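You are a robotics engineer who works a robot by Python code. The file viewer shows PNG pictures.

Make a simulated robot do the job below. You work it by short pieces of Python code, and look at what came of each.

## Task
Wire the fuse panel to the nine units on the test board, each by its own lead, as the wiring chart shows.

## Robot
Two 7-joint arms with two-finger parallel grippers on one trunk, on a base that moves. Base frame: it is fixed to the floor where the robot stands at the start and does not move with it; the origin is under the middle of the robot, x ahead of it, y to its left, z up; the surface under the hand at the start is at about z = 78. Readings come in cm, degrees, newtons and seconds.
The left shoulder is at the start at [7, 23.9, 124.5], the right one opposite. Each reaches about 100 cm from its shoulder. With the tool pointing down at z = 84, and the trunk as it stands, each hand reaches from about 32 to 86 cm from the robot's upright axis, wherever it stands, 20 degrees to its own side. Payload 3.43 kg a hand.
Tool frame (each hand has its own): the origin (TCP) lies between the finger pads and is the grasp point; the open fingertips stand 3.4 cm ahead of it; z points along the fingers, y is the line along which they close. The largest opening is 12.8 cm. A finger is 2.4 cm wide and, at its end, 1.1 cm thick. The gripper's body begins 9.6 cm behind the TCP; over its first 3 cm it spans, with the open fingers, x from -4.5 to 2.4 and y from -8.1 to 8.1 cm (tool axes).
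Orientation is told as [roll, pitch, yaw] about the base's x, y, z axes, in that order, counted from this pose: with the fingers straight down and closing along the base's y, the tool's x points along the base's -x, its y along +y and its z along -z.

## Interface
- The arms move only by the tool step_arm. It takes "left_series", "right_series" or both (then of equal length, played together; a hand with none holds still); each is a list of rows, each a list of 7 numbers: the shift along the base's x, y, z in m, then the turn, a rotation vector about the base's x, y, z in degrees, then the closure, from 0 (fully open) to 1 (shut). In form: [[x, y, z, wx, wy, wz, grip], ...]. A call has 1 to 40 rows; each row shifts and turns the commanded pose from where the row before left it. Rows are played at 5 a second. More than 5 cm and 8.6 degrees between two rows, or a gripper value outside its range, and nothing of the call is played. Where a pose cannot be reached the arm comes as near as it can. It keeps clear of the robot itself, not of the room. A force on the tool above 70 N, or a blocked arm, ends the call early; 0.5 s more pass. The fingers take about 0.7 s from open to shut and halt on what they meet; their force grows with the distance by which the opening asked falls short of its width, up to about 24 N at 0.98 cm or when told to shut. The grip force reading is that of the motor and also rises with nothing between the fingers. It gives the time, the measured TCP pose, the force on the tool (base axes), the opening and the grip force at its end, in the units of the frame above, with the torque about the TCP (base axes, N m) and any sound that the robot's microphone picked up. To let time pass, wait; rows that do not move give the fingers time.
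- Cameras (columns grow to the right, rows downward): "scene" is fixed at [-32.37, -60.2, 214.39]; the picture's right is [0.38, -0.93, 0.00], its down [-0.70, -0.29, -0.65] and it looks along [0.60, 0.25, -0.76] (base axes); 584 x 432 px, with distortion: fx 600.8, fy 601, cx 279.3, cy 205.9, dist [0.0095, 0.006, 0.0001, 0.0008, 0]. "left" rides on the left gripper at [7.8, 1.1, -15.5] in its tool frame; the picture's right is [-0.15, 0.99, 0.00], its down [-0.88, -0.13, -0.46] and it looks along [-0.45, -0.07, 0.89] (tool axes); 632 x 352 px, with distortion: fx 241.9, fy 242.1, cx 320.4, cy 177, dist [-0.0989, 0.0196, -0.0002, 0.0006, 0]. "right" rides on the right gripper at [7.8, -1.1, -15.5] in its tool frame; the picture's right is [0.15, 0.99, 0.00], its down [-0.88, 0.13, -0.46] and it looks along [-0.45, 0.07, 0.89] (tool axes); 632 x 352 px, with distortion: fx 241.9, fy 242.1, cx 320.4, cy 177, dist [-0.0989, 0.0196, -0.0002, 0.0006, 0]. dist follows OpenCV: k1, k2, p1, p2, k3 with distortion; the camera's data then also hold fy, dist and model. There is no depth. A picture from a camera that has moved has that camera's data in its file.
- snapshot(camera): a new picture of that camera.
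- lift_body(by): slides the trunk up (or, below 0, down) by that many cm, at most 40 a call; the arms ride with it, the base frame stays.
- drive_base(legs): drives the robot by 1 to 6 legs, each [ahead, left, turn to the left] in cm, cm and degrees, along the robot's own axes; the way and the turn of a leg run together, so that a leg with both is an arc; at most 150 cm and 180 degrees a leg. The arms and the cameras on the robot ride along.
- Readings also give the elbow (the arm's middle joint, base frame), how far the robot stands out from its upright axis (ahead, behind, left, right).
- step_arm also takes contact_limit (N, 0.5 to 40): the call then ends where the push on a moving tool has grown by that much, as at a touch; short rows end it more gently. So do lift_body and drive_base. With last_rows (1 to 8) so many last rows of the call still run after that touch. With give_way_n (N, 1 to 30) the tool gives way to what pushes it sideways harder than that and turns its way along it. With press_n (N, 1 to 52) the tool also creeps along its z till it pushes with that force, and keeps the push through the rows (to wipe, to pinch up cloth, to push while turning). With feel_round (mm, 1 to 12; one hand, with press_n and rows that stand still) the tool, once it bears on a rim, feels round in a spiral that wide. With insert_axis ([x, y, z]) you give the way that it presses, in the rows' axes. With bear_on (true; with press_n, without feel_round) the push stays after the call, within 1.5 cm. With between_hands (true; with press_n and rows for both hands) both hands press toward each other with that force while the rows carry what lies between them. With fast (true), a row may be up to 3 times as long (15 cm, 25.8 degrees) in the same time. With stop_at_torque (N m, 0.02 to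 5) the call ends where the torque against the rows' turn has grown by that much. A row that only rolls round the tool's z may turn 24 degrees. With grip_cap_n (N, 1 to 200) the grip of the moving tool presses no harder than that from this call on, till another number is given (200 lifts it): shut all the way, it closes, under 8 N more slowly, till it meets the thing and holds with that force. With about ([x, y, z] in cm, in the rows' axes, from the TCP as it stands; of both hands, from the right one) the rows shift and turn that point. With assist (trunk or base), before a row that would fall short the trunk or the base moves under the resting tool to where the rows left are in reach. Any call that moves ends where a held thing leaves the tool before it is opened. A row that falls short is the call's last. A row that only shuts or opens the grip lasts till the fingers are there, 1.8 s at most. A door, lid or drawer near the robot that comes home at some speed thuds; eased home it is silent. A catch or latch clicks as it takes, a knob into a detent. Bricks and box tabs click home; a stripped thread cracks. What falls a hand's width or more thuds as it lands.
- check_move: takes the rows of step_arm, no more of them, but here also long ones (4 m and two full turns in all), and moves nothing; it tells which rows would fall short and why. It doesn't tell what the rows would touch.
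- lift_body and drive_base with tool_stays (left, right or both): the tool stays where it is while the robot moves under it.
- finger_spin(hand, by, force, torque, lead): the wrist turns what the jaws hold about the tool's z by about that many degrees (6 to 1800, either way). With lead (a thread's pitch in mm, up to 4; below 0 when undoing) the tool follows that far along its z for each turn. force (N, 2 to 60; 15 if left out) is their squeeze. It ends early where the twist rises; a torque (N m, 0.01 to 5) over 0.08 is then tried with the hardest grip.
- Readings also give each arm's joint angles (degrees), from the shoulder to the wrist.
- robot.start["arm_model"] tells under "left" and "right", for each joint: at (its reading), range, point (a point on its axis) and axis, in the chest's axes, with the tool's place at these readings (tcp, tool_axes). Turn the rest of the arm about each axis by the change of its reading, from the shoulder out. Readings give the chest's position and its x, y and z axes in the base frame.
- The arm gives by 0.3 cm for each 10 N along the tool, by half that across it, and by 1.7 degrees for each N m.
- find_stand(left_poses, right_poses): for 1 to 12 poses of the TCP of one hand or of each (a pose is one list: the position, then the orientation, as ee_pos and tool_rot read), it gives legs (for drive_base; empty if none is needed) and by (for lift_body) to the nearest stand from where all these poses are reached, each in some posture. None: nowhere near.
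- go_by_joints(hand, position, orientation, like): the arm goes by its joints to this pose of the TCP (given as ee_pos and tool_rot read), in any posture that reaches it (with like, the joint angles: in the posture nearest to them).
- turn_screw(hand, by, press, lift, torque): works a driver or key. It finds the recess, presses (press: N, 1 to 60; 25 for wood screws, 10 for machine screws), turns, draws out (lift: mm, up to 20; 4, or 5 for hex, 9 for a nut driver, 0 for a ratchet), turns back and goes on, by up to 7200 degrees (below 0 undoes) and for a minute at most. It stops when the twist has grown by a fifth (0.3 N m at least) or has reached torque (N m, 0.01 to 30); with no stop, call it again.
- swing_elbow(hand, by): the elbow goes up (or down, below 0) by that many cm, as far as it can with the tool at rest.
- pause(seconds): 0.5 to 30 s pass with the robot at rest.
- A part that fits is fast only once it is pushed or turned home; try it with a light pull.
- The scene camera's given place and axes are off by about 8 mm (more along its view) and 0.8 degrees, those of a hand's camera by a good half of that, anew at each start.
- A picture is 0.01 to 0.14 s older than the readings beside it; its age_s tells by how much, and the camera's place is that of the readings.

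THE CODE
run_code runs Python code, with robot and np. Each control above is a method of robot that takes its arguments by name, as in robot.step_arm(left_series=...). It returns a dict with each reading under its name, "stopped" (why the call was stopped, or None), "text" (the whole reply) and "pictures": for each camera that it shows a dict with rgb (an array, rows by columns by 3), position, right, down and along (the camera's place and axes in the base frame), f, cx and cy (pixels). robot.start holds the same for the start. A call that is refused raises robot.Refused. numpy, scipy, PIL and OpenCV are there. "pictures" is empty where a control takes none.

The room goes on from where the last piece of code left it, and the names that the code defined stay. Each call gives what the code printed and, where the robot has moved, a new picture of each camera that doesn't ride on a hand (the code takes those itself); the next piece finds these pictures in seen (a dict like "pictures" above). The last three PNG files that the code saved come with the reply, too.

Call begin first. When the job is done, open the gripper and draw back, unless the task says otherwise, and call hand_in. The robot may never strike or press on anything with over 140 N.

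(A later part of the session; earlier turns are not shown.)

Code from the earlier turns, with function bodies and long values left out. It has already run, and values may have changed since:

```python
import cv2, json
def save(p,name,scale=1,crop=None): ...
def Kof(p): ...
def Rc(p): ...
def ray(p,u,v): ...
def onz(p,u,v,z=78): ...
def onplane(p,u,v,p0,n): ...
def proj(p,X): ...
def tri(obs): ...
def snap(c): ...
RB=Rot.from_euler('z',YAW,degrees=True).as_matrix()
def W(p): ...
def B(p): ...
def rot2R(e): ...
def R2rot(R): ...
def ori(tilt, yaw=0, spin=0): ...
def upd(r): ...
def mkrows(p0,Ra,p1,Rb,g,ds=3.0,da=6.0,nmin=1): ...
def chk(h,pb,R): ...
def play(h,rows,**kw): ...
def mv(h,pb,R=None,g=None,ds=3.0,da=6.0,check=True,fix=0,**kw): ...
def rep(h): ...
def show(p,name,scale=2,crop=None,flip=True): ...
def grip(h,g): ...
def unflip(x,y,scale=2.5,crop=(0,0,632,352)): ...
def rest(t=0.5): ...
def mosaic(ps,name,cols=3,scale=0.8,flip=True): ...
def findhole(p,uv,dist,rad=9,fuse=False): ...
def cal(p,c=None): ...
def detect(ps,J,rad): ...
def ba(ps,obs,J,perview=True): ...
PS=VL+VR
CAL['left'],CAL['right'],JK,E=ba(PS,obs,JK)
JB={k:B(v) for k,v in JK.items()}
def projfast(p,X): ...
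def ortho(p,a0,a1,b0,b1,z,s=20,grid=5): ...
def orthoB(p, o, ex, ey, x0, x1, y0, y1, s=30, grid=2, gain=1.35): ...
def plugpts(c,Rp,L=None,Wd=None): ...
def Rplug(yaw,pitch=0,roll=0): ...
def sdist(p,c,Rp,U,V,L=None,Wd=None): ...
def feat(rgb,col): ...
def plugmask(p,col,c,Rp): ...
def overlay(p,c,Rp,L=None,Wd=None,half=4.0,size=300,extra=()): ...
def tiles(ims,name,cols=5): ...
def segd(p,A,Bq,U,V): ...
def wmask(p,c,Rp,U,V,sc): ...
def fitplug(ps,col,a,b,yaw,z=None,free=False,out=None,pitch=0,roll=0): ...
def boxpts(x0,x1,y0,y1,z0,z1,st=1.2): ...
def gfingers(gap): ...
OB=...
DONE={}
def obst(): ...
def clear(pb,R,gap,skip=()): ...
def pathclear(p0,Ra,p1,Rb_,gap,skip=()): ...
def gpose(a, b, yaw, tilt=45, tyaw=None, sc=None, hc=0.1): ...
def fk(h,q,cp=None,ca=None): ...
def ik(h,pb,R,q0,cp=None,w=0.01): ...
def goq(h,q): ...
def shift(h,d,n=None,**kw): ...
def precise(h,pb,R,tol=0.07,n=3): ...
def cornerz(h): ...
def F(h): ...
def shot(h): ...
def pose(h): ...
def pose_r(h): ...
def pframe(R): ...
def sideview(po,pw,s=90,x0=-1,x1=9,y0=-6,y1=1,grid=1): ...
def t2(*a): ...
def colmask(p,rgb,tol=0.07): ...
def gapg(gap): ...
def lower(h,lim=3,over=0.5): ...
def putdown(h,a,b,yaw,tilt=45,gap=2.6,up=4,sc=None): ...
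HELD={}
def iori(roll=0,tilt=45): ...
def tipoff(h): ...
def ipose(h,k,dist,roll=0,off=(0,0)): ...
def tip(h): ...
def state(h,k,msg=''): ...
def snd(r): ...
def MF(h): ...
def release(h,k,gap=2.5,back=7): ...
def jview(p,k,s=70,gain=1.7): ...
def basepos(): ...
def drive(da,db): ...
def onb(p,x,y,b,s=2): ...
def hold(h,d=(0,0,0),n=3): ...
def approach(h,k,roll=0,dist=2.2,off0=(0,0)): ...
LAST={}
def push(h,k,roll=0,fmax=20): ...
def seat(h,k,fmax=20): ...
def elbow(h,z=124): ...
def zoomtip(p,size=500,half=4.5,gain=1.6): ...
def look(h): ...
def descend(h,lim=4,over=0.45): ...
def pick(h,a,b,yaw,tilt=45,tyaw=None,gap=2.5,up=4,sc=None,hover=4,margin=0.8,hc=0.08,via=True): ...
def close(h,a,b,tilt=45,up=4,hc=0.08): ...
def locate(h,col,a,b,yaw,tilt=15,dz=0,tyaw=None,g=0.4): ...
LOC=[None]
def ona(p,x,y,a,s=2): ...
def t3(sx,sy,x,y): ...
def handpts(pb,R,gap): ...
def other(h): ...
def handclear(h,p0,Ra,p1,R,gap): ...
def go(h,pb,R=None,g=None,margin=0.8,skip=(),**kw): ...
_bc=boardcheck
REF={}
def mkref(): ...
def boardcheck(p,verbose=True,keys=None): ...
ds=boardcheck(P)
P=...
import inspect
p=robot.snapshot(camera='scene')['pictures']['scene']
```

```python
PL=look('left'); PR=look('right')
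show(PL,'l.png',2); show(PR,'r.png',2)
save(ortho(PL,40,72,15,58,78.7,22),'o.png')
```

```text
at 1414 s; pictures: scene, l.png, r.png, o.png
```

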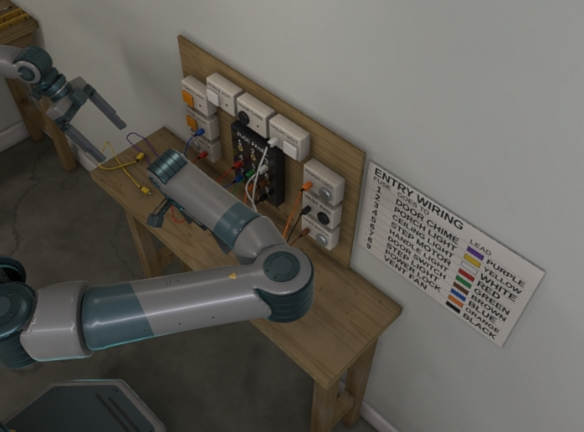

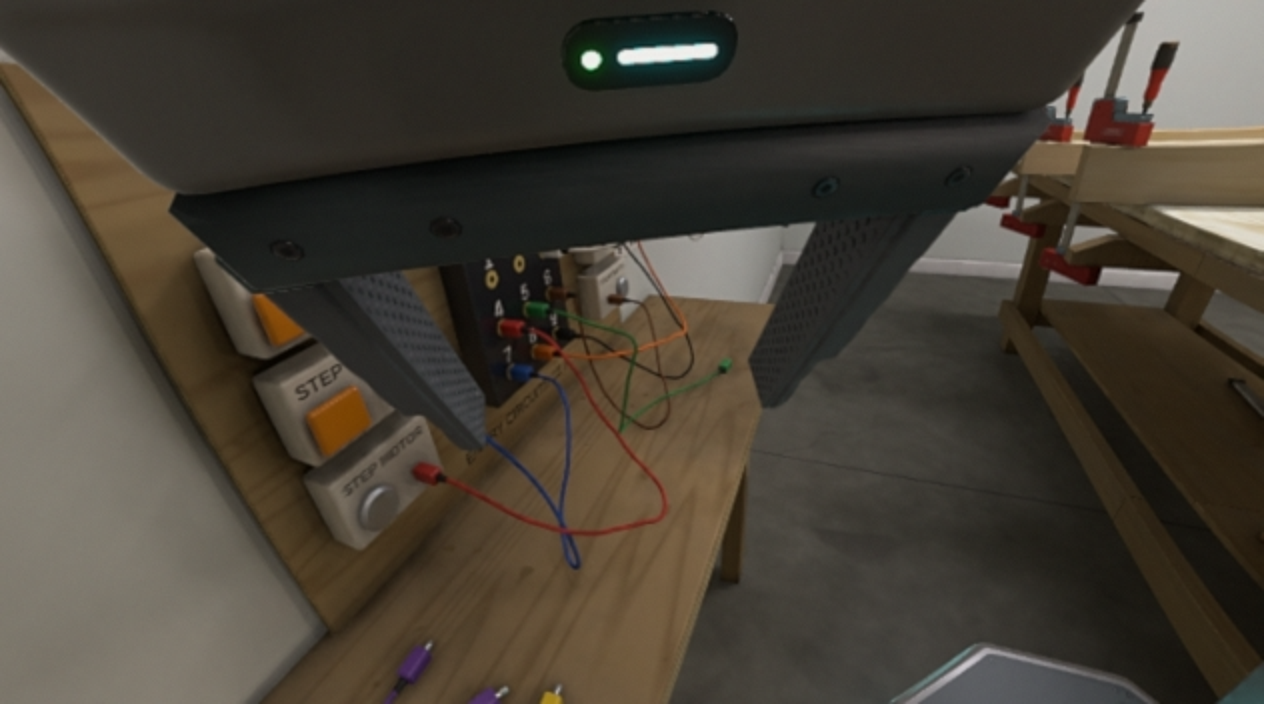

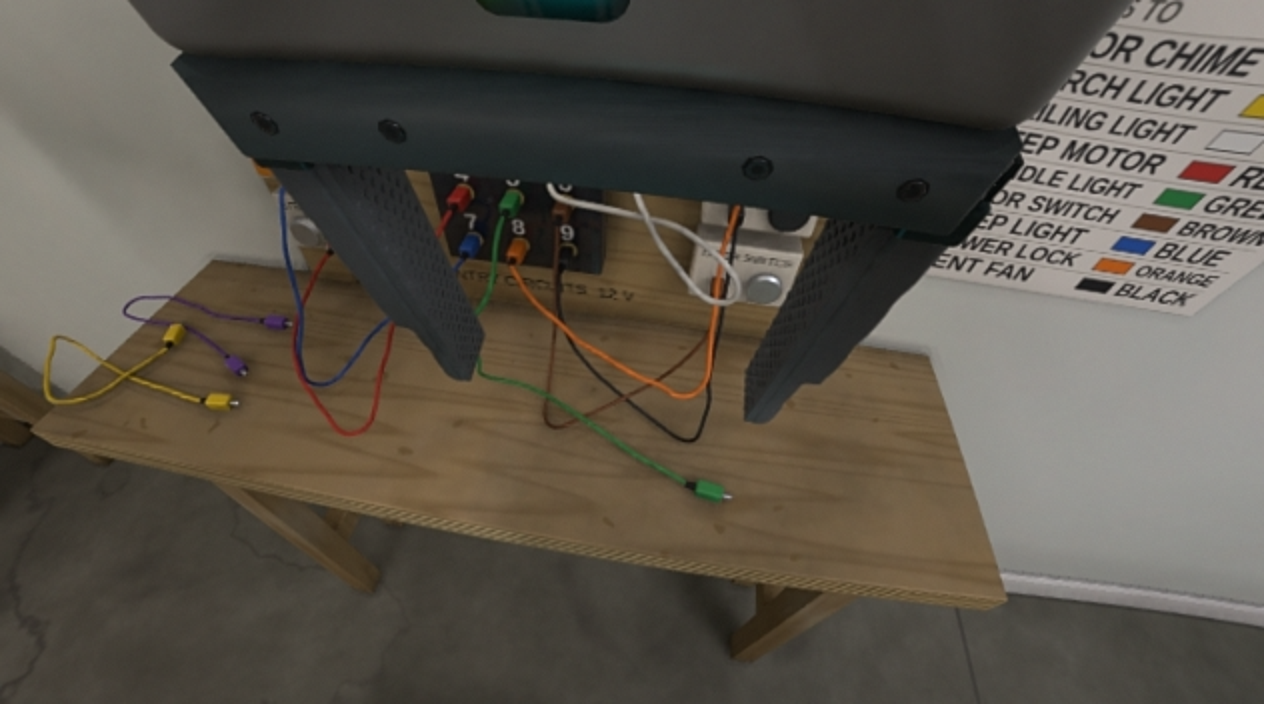

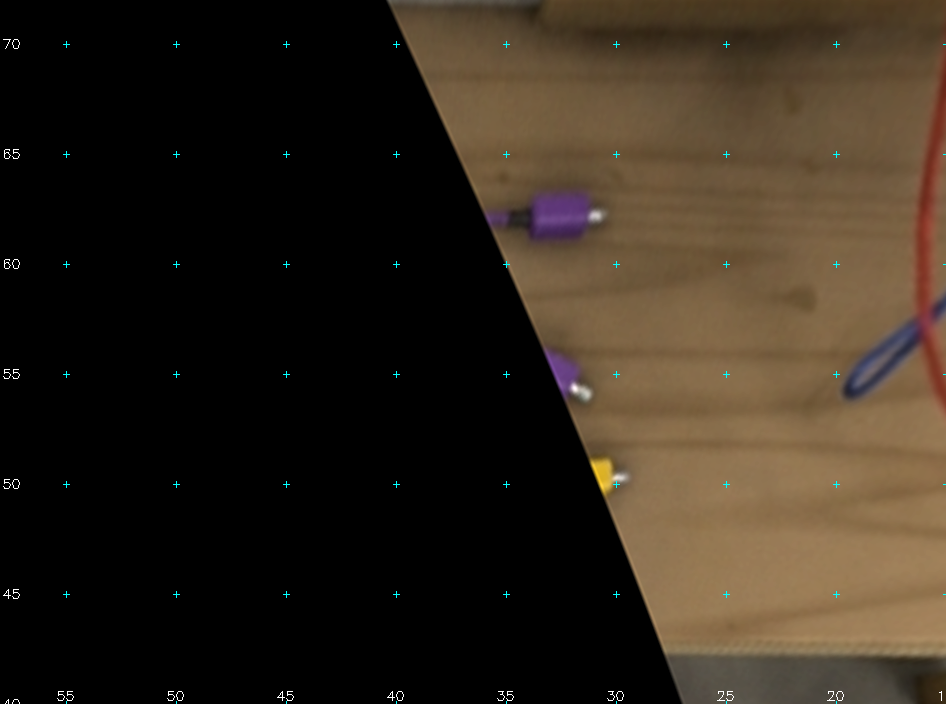

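```python
print(basepos())
drive(0,13)
rep('left'); rep('right')
x,P=locate('left','yellow',57.8,44.6,15,tilt=15,tyaw=0)
show(P,'l.png',2); save(ortho(P,42,72,25,62,78.7,24),'o.png'); save(LOC[0],'o1.png'); rep('left')
```

```text
(array([-11.52,   3.77]), 0.3000000000000007)
drive None (array([-11.89,  16.91]), 0.6999999999999993)
left pos [ 41.85  42.94 108.18] z [ 0.29 -0.49 -0.82] y [ 0.86  0.5  -0.  ] F [-0.97 -0.27  0.3 ] gap 11.53 gf 0.0 J [85.0, 70.2, -88.9, 125.2, 90.1, -53.2, -6.5] elb [ 12.42  80.3  129.08]
right pos [ 39.95   0.87 107.87] z [ 0.26  0.   -0.97] y [-0.  1.  0.] F [-0.36 -0.46 -1.2 ] gap 11.55 gf 0.0 J [92.5, 41.5, -92.1, 130.8, 76.1, -88.4, 90.0] elb [ 30.09 -32.62 131.56]
Traceback (most recent call last):
  File "code104", line 4, in <module>
    x,P=locate('left','yellow',57.8,44.6,15,tilt=15,tyaw=0)
        ~~~~~~^^^^^^^^^^^^^^^^^^^^^^^^^^^^^^^^^^^^^^^^^^^^^
  File "code69", line 6, in locate
    go(h,np.array([a,b,91+dz])-d*0.5,R,g=g); P=look(h); o=[]; x=fitplug([P],col,a,b,yaw,out=o); print('located',x); LOC[0]=cv2.resize(o[0],(330,330)); return x,P
                                                                ~~~~~~~^^^^^^^^^^^^^^^^^^^^^^^
  File "code16", line 11, in fitplug
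    x=np.array([a,b,yaw,z or ZP,PL['L'],PL['Wd']],float); nf=6 if free is True else (free or 3)
                                ~~^^^^^
KeyError: 'L'
at 1420 s; pictures: scene
```

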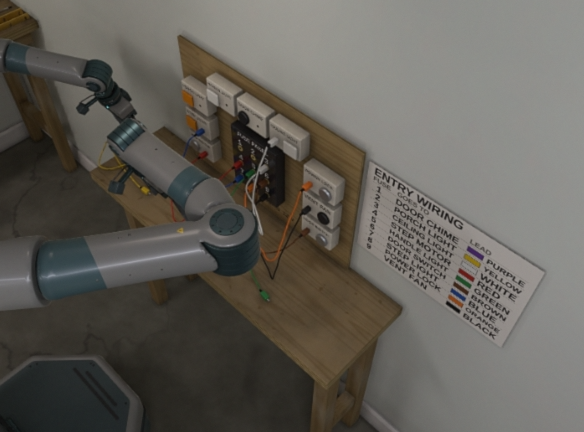

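```python
import linecache
PL=dict(L=2.6,Wd=1.4,r=0.2,pin=0.9)
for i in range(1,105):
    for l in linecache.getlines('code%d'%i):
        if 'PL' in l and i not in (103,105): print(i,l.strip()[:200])
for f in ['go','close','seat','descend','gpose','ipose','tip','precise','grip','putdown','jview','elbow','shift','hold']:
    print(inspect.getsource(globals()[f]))
P=look('left'); o=[]; x=fitplug([P],'yellow',57.8,44.6,15,out=o); print(x)
show(P,'l.png',2); save(ortho(P,42,72,25,62,78.7,24),'o.png'); save(cv2.resize(o[0],(330,330)),'o1.png'); rep('left')
```

```text
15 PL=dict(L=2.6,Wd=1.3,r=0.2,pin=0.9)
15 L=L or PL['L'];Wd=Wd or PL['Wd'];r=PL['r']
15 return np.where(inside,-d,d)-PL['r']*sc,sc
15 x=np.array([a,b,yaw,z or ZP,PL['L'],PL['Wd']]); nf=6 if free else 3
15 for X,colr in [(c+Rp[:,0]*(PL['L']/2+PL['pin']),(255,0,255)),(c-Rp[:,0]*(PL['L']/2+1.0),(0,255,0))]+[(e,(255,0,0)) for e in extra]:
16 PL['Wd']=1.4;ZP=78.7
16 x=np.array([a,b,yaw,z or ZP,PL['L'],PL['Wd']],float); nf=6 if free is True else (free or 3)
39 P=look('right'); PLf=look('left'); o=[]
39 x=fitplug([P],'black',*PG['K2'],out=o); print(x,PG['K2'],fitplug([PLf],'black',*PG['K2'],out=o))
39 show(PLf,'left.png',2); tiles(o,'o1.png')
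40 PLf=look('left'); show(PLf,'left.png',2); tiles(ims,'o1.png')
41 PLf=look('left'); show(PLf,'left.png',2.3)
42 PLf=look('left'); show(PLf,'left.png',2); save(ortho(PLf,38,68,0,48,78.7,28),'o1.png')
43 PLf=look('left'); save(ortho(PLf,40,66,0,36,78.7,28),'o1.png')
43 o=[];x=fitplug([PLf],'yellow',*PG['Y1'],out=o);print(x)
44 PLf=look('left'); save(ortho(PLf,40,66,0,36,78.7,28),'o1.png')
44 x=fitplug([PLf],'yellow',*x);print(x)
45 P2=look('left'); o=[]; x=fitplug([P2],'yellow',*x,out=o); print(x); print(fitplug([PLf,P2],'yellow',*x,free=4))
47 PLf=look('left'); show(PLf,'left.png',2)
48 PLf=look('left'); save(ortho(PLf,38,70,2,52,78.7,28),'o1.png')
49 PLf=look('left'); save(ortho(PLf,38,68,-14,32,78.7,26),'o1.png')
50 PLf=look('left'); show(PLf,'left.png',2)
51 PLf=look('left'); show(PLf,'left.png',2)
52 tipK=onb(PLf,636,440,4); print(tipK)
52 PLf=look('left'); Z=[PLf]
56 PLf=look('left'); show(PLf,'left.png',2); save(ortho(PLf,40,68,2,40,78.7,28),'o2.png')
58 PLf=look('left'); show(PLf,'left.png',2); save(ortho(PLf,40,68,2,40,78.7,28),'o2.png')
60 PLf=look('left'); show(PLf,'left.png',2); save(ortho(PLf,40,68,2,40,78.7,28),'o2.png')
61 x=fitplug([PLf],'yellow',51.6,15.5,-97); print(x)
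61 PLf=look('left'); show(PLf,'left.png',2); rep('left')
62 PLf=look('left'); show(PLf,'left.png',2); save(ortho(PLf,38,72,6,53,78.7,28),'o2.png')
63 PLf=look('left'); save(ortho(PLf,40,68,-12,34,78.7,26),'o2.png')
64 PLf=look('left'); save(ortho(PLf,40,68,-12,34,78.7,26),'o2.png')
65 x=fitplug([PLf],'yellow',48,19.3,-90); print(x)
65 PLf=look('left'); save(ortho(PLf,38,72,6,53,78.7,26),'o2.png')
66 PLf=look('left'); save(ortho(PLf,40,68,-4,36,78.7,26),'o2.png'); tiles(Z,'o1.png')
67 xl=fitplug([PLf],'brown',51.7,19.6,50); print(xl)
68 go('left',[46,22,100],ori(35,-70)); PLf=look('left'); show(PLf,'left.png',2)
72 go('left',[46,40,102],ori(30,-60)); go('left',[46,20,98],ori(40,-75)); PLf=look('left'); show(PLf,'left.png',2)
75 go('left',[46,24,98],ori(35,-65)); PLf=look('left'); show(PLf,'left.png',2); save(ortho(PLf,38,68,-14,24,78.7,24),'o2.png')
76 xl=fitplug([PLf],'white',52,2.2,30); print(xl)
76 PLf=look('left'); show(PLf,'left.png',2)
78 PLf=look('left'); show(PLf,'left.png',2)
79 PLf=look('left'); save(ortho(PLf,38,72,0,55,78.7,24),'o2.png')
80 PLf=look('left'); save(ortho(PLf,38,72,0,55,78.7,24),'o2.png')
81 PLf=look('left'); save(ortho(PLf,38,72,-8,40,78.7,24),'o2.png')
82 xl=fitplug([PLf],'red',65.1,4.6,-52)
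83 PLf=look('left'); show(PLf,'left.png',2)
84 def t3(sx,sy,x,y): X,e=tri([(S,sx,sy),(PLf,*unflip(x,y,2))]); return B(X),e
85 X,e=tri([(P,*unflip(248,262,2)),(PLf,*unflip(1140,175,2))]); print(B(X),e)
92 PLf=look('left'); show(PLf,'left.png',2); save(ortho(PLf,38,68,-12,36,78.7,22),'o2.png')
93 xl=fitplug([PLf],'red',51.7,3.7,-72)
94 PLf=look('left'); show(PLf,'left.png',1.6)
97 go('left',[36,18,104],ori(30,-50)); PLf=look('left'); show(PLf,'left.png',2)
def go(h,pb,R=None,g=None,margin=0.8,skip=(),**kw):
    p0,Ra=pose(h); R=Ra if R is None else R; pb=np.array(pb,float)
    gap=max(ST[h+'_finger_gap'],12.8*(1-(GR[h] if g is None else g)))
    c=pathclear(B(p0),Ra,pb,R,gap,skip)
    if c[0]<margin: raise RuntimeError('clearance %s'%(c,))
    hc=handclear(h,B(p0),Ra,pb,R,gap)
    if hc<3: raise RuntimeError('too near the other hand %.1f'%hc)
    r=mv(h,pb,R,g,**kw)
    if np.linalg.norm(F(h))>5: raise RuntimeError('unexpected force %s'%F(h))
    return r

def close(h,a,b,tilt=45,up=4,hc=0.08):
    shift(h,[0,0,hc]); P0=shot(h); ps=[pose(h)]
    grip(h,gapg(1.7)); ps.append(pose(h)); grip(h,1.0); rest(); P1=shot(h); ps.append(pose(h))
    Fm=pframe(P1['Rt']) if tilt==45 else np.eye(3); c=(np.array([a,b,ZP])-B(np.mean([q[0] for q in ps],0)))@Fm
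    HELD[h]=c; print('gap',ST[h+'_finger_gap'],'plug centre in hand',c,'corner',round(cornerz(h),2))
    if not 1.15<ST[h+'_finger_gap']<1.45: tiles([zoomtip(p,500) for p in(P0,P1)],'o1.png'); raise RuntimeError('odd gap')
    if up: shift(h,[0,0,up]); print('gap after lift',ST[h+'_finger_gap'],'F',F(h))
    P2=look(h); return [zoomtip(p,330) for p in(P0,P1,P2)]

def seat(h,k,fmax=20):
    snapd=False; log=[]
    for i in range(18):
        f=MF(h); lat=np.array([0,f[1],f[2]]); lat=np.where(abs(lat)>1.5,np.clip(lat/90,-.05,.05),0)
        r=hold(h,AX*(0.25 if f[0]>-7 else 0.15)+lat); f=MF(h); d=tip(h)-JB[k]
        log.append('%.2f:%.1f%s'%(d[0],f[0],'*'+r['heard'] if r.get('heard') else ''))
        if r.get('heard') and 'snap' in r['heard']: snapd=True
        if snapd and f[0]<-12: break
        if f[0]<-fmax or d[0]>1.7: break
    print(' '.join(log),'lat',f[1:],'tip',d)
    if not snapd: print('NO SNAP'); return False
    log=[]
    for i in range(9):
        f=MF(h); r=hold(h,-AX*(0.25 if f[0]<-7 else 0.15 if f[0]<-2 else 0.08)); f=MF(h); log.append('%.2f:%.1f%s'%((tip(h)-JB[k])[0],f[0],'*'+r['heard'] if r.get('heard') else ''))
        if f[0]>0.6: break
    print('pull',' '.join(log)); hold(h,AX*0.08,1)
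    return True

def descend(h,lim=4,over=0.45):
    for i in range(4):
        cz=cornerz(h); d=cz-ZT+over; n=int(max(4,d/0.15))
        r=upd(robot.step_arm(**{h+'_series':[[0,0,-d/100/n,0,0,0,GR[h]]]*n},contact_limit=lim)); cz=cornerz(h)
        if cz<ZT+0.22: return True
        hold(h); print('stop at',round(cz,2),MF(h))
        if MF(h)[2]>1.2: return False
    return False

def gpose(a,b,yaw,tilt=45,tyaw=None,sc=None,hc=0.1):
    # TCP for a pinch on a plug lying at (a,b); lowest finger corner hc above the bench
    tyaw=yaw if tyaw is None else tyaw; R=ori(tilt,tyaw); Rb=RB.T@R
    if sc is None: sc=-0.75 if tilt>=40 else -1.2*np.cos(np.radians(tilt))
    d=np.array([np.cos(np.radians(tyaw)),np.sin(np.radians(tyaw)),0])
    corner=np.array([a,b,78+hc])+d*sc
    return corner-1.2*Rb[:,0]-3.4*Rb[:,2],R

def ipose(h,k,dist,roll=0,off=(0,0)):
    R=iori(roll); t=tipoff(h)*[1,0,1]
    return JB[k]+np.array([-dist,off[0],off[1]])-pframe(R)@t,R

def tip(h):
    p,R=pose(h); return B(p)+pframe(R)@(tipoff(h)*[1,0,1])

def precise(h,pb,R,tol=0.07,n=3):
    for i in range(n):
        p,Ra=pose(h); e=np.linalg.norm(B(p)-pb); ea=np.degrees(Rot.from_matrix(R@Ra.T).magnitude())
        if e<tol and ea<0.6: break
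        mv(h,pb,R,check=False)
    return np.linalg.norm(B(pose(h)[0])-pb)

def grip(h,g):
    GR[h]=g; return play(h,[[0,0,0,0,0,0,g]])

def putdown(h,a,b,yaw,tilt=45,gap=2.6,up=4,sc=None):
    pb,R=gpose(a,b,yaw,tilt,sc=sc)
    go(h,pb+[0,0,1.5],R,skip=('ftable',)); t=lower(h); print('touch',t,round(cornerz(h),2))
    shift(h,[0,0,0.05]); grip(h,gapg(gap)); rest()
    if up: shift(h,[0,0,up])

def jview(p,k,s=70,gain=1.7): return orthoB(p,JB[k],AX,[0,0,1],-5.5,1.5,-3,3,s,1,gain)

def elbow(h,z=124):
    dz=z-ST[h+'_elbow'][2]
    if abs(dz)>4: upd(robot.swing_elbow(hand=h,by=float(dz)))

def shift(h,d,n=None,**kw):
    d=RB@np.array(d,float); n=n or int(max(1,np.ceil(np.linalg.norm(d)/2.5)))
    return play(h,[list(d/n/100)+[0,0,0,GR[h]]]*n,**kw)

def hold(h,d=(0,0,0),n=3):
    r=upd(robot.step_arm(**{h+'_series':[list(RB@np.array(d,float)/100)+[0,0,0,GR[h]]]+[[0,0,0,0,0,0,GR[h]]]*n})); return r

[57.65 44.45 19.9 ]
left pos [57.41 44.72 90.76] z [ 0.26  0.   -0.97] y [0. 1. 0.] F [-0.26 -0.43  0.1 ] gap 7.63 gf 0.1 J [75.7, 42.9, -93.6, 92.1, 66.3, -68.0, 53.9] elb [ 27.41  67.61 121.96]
at 1420 s; pictures: scene, l.png, o.png, o1.png
```

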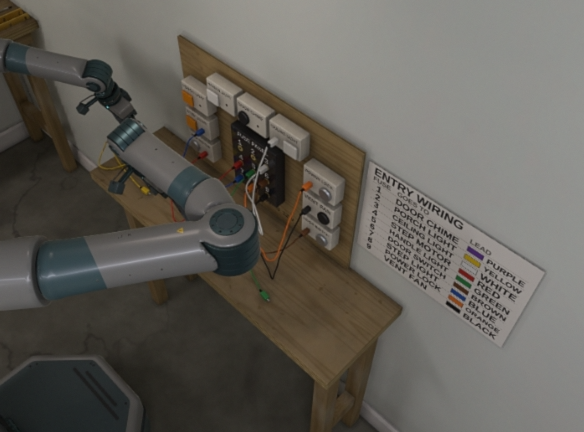

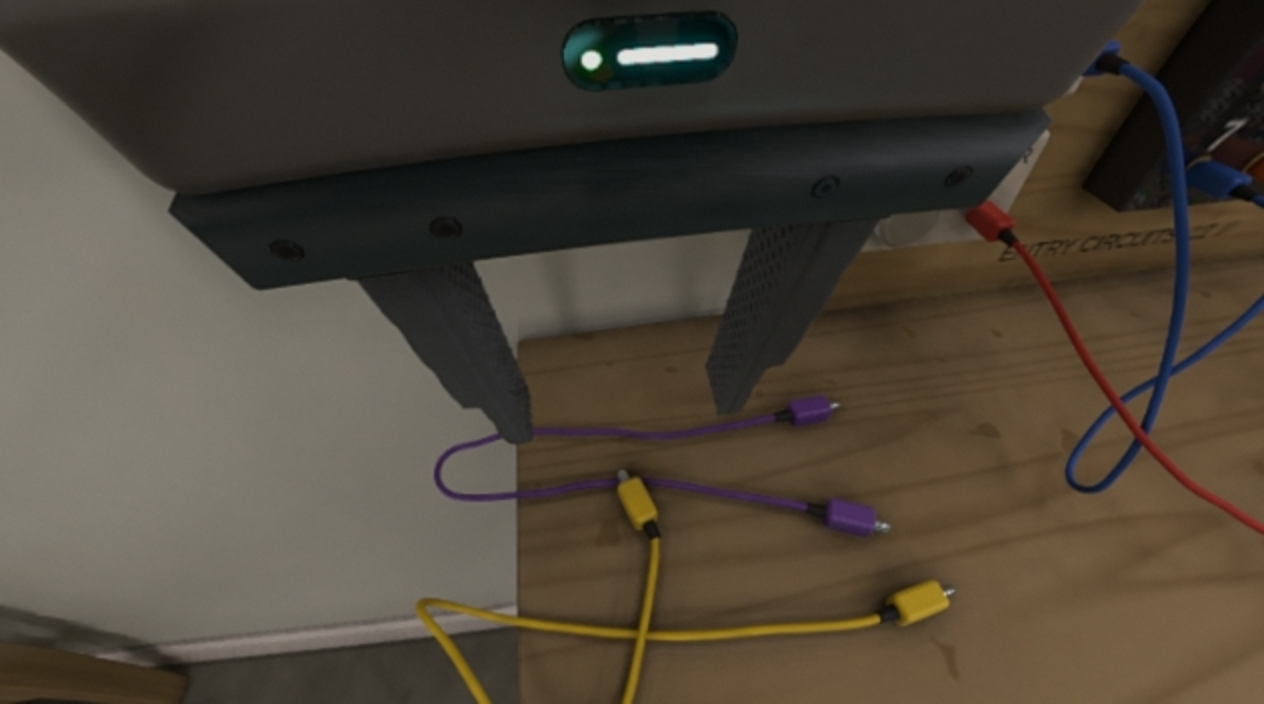

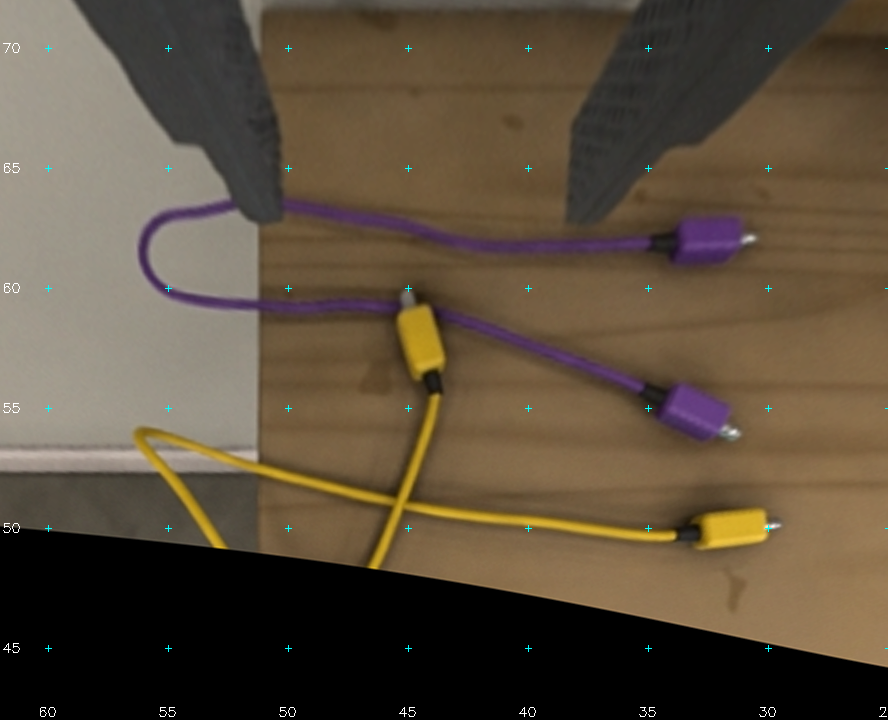

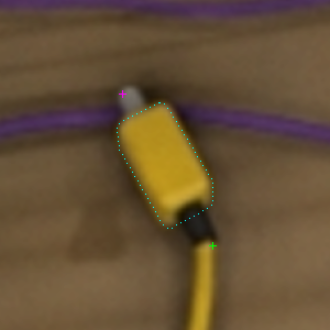

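```python
P1=P; xY=x
pb,R=gpose(xY[0],xY[1],xY[2],45,15,-0.85)
grip('left',gapg(2.5))
go('left',pb+[0,0,6],R); rep('left')
P2=look('left'); o=[]
x2=fitplug([P2],'yellow',*xY,out=o); print(x2)
for pit in (-10,0,10): print(pit,fitplug([P1,P2],'yellow',*xY,free=4,pitch=pit,out=o))
tiles([cv2.resize(i,(300,300)) for i in o[:1]+o[3:5]],'o1.png'); show(P2,'l.png',2)
```

```text
left pos [55.28 43.88 87.53] z [ 0.68  0.18 -0.71] y [-0.26  0.97 -0.  ] F [-0.09  0.5   0.3 ] gap 2.43 gf 0.0 J [63.6, 43.8, -96.4, 108.4, 16.0, -74.4, 98.3] elb [ 24.67  68.37 115.52]
[57.85 44.48 15.37]
-10 [57.66 44.45 15.99 78.83]
0 [57.66 44.45 16.64 78.77]
10 [57.73 44.45 17.64 78.64]
at 1423 s; pictures: scene, o1.png, l.png
```

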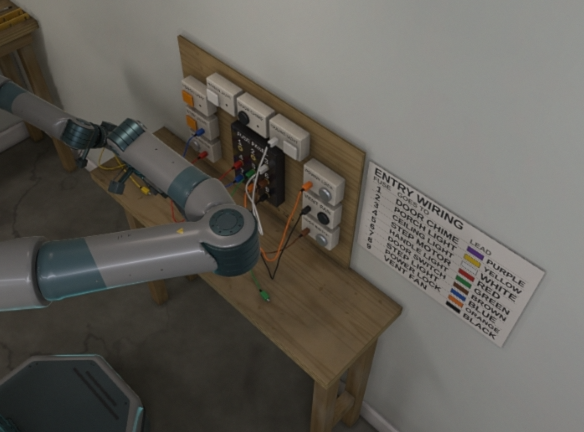

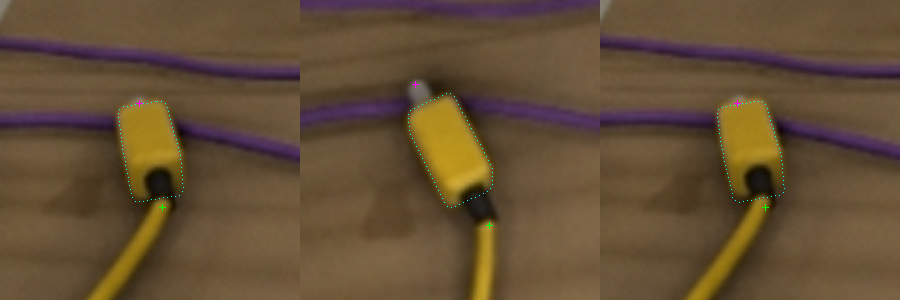

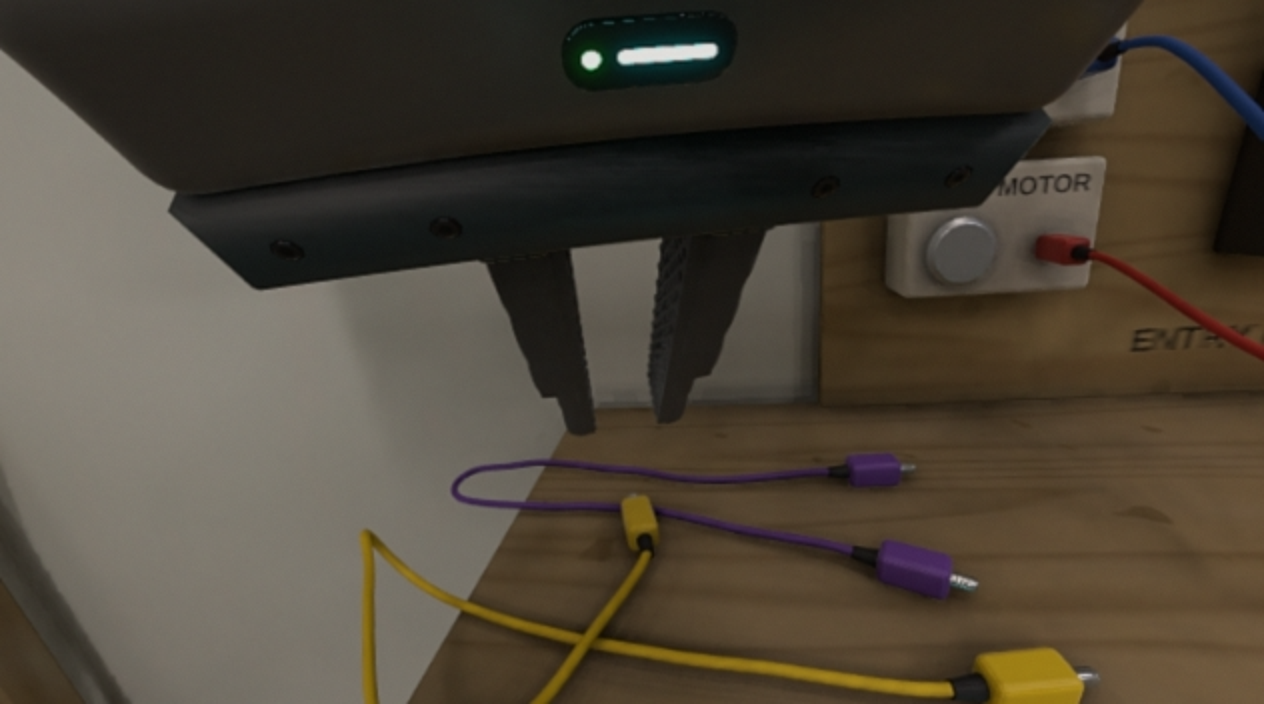

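```python
ims=pick('left',57.68,44.45,16.5,tyaw=15,gap=2.5,up=4)
tiles(ims,'o1.png'); P=look('left'); show(P,'l.png',2); rep('left')
```

```text
touch True 78.07 xy err [ 0.16 -0.07]
gap 1.29 plug centre in hand [ 2.31  0.16 -2.65] corner 78.11
gap after lift 1.29 F [ 0.26 -0.11 -0.4 ]
left pos [55.44 43.7  85.26] z [ 0.68  0.18 -0.71] y [-0.26  0.97 -0.  ] F [-0.06 -0.13  0.3 ] gap 1.29 gf 23.7 J [60.8, 42.5, -95.1, 105.3, 14.4, -72.8, 97.6] elb [ 24.37  67.43 113.6 ]
at 1433 s; pictures: scene, o1.png, l.png
```

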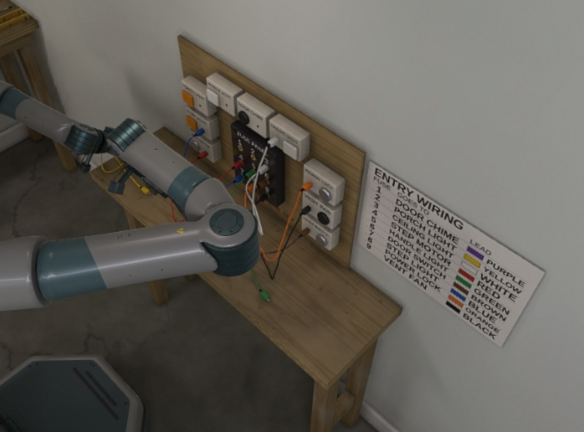

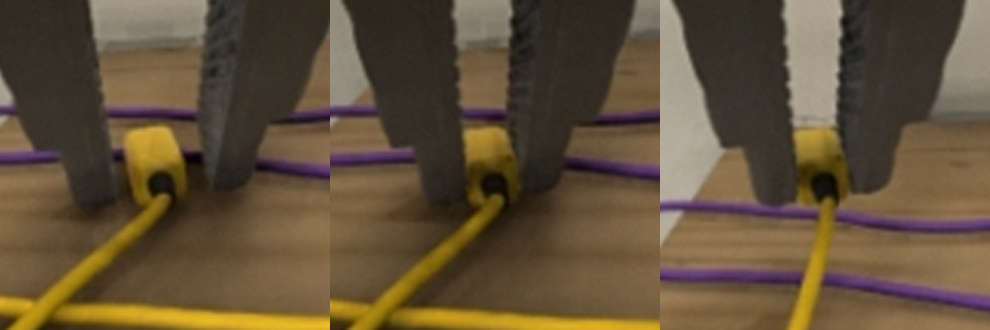

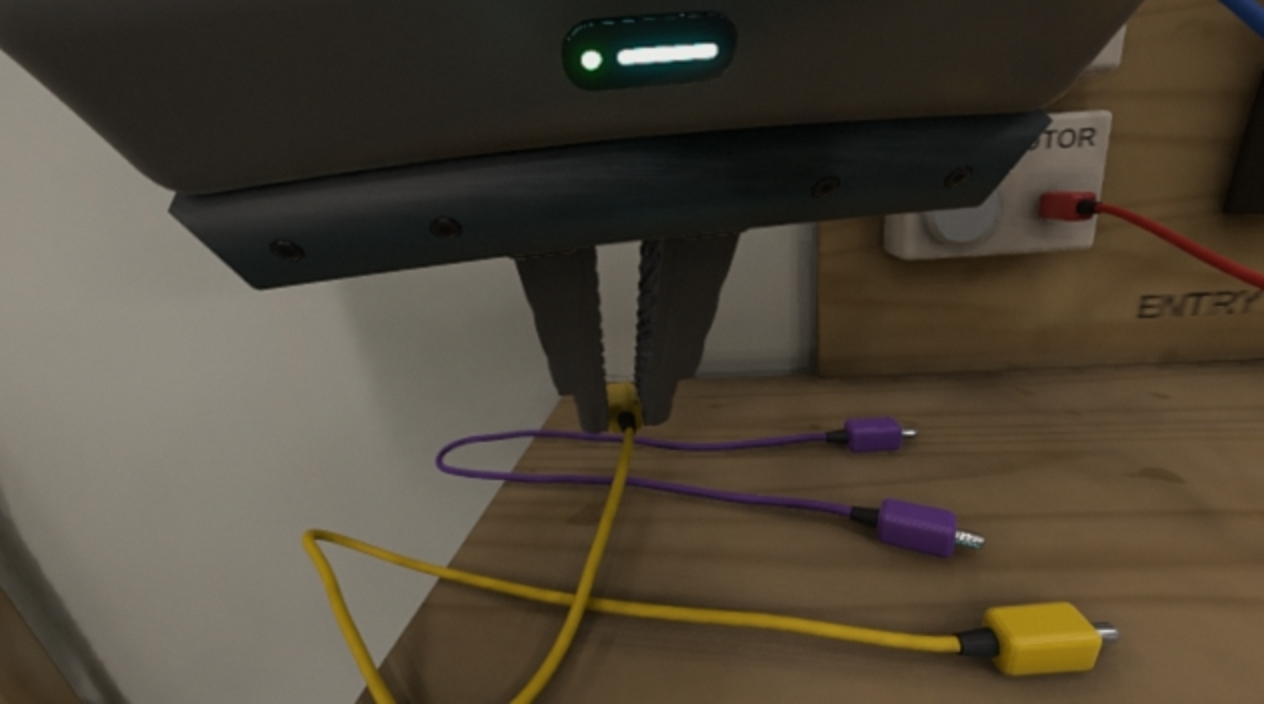

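```python
go('right',[38,-8,106],ori(35,45))
go('left',[55,42,96],ori(45,5),ds=2)
elbow('left',124)
go('left',[54,36,108],ori(45,0),ds=2)
Q=look('right'); show(Q,'r0.png',1.6)
go('left',[55,22.5,110],ori(45,0),ds=2)
off,P=approach('left','porch'); rep('left')
show(P,'l.png',2); Q=look('right'); show(Q,'r.png',2)
```

```text
offsets 1(-0.02,0.10) porch(-0.08,0.12) chime(-0.02,0.11) 2(-0.02,0.11) 4(0.00,0.10) 7(0.00,0.10) 3(0.00,0.10) 5(0.00,0.10)
offset [-0.01  0.1 ] tip [-2.11 -0.1  -0.03]
left pos [ 60.78  22.01 109.63] z [ 0.71 -0.   -0.71] y [0. 1. 0.] F [ 0.35 -0.61 -0.9 ] gap 1.28 gf 24.2 J [84.0, 23.4, -88.7, 105.6, 39.6, -84.3, 83.7] elb [ 35.26  55.17 126.53]
at 1446 s; pictures: scene, r0.png, l.png, r.png
```

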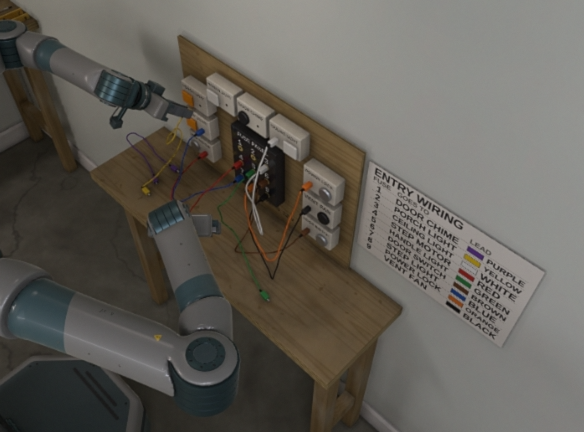

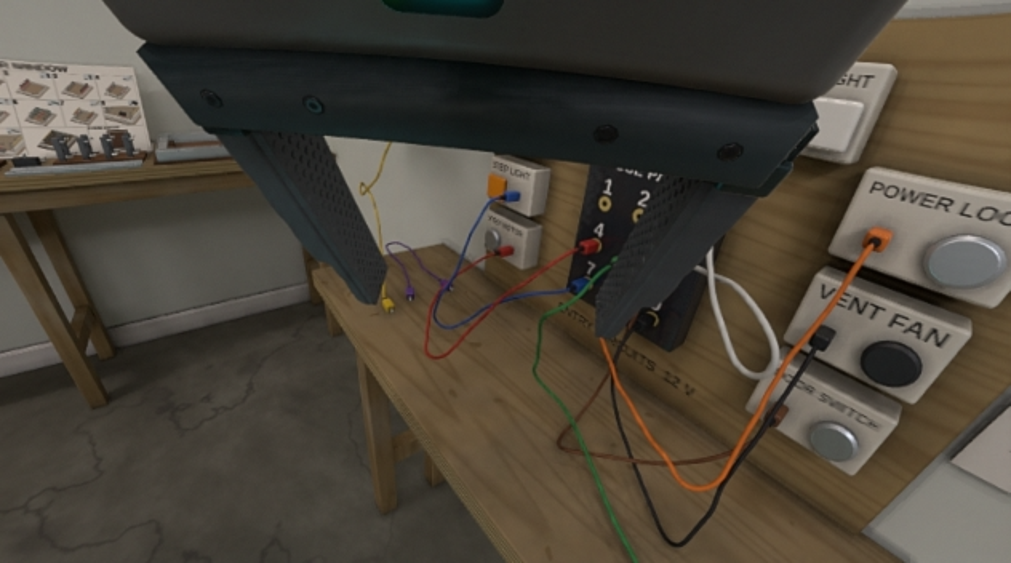

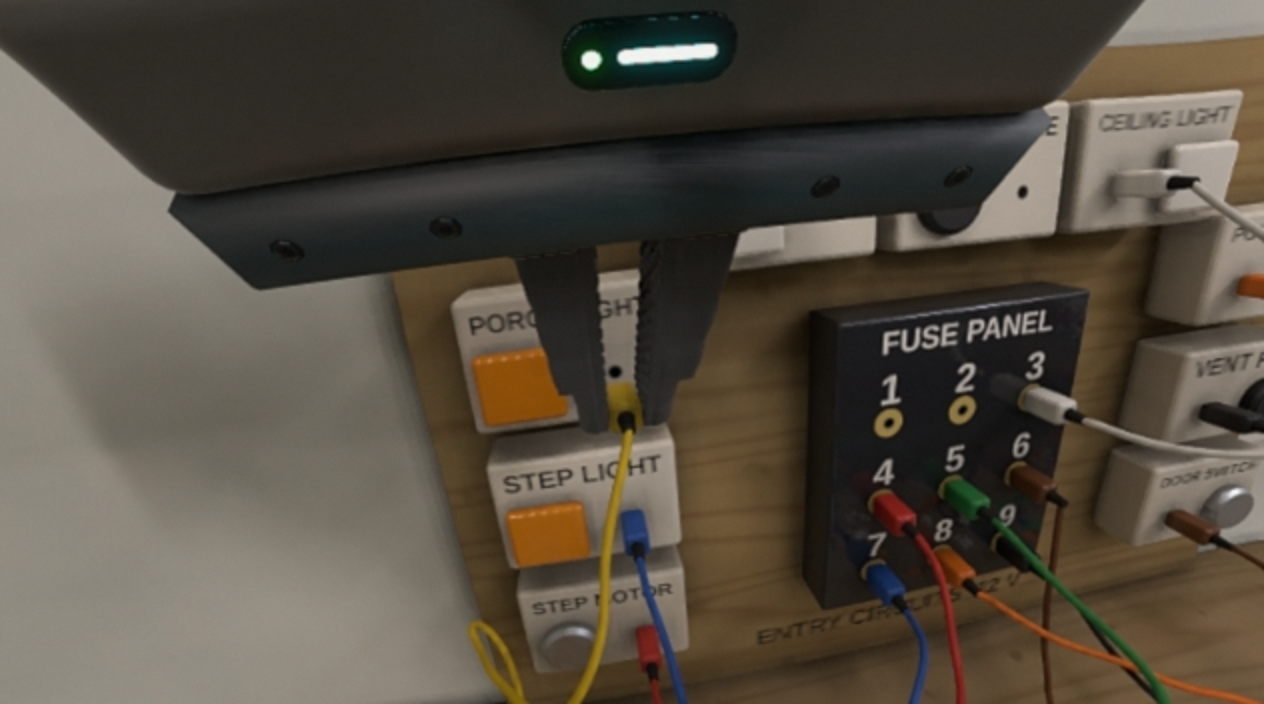

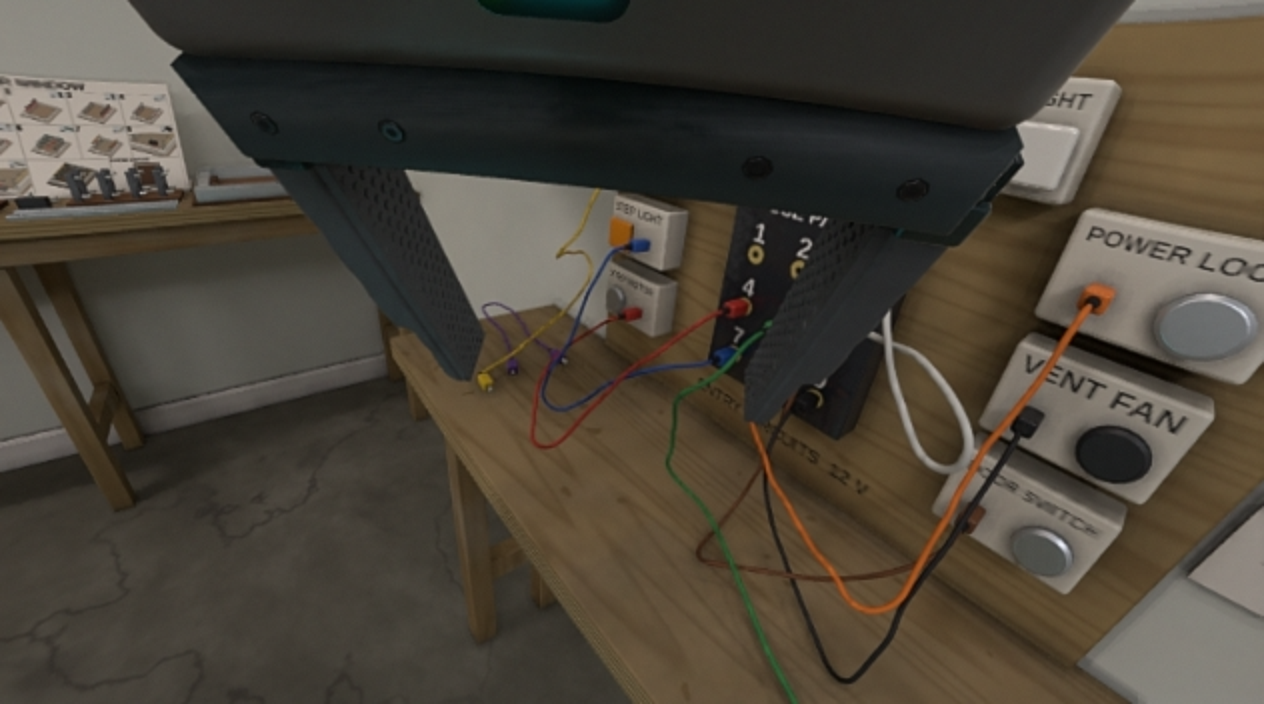

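```python
ok=push('left','porch'); print(ok)
if ok:
    release('left','porch',gap=2.0)
P=look('left'); show(P,'l.png',2); Q=look('right'); show(Q,'r.png',2)
```

```text
before entry [-0.83  0.08  0.16] err [-0.06 -0.11]
entry True [ 0.25 -0.09  0.01] [ 0.85 -2.77  1.28]
0.16:-3.2 0.36:-6.6 0.50:-9.8 0.80:-10.7 0.79:-9.3*snap 0.89:-9.6 0.86:-14.4 lat [0.34 1.2 ] tip [ 0.86 -0.24 -0.13]
pull 0.85:-10.0 0.89:-3.7 0.82:-0.4 0.83:0.5 0.82:3.5
True
released porch F [0.04 0.45 0.7 ]
at 1468 s; pictures: scene, l.png, r.png
```

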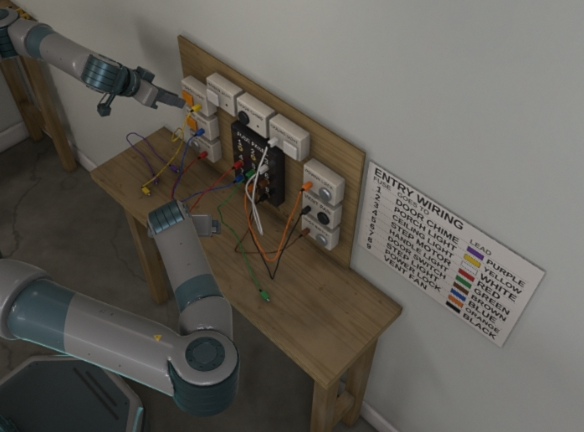

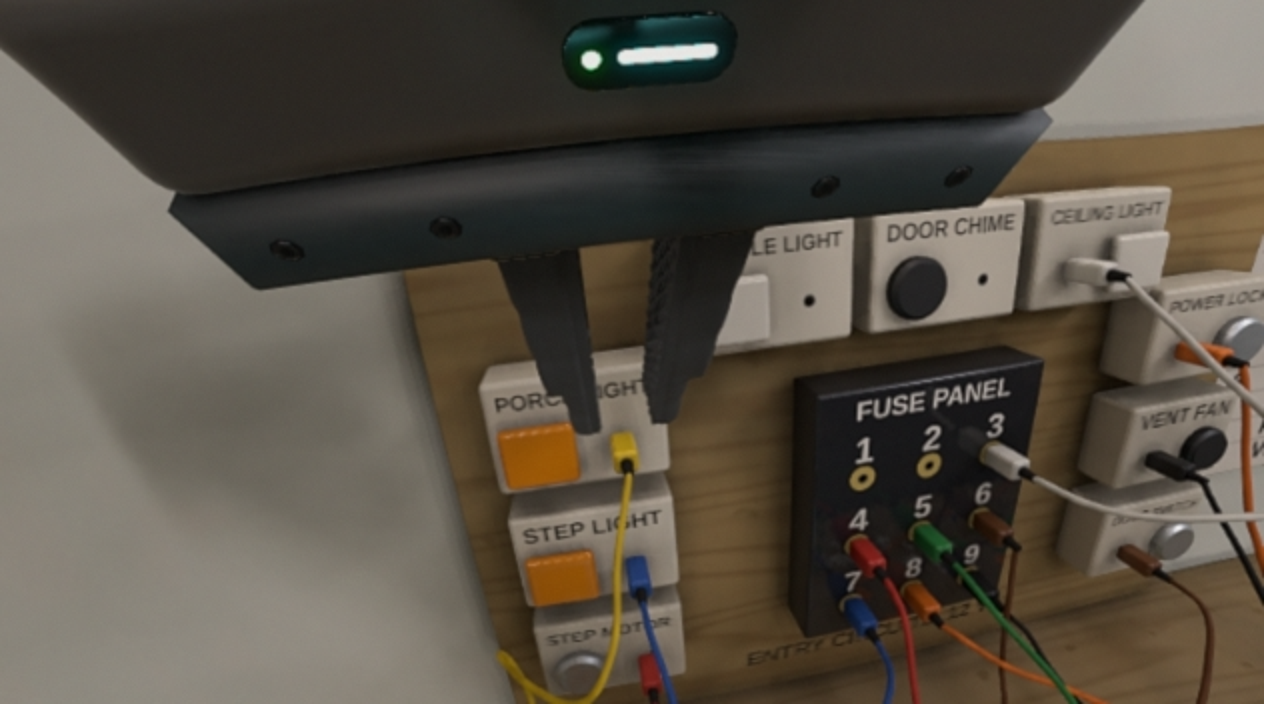

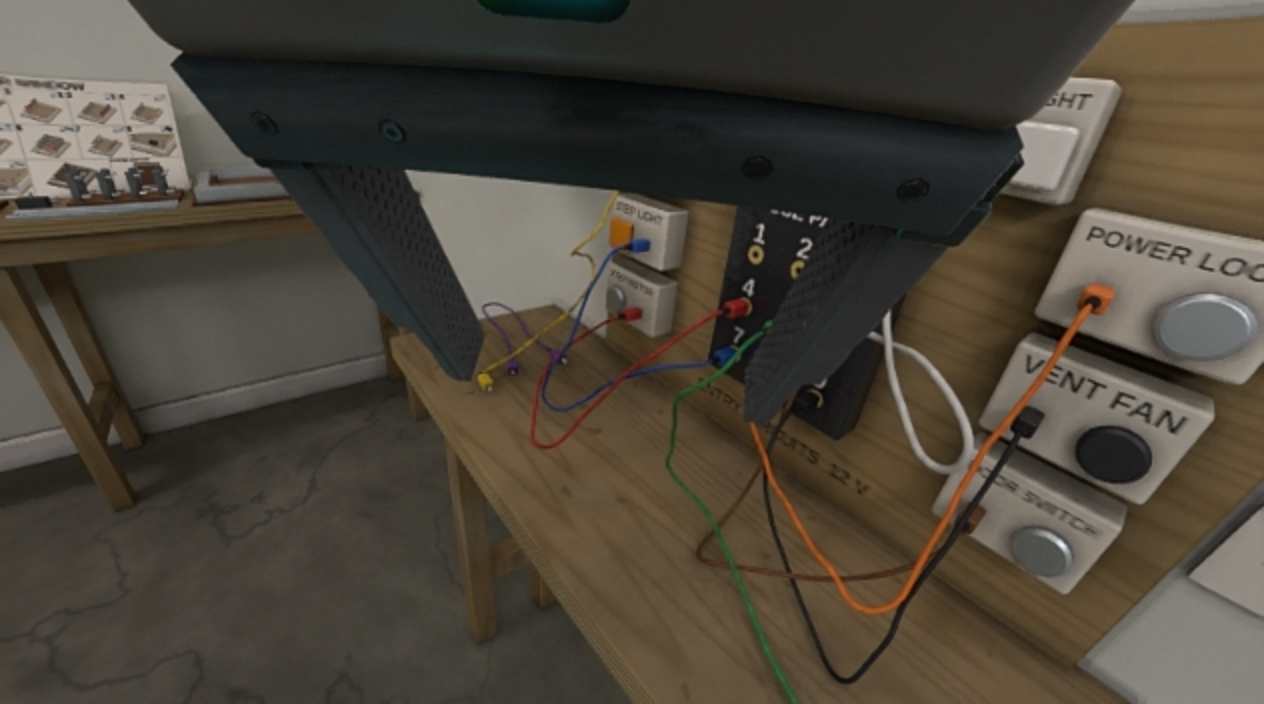

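```python
go('left',[46,26,113],ori(35,0))
go('left',[44,32,98],ori(35,0),g=0.3)
PA=look('left'); show(PA,'l0.png',2)
go('left',[43,32,88],ori(40,0))
PB=look('left'); show(PB,'l.png',2)
o=[]; x=fitplug([PA],'yellow',50,31.3,-85,out=o); print(x); x=fitplug([PB],'yellow',*x,out=o); print(x)
print(fitplug([PA,PB],'yellow',*x,free=4))
tiles([cv2.resize(i,(400,400)) for i in o],'o1.png'); rep('left')
```

```text
[ 49.91  31.61 -94.83]
[ 49.86  31.44 -95.37]
[ 49.96  31.48 -95.36  78.62]
left pos [42.8  31.75 88.01] z [ 0.64 -0.   -0.76] y [ 0.  1. -0.] F [0.3  0.33 0.  ] gap 8.99 gf 0.0 J [61.3, 38.4, -100.3, 126.5, 14.4, -85.3, 96.9] elb [ 26.02  64.99 112.71]
at 1474 s; pictures: scene, l0.png, l.png, o1.png
```

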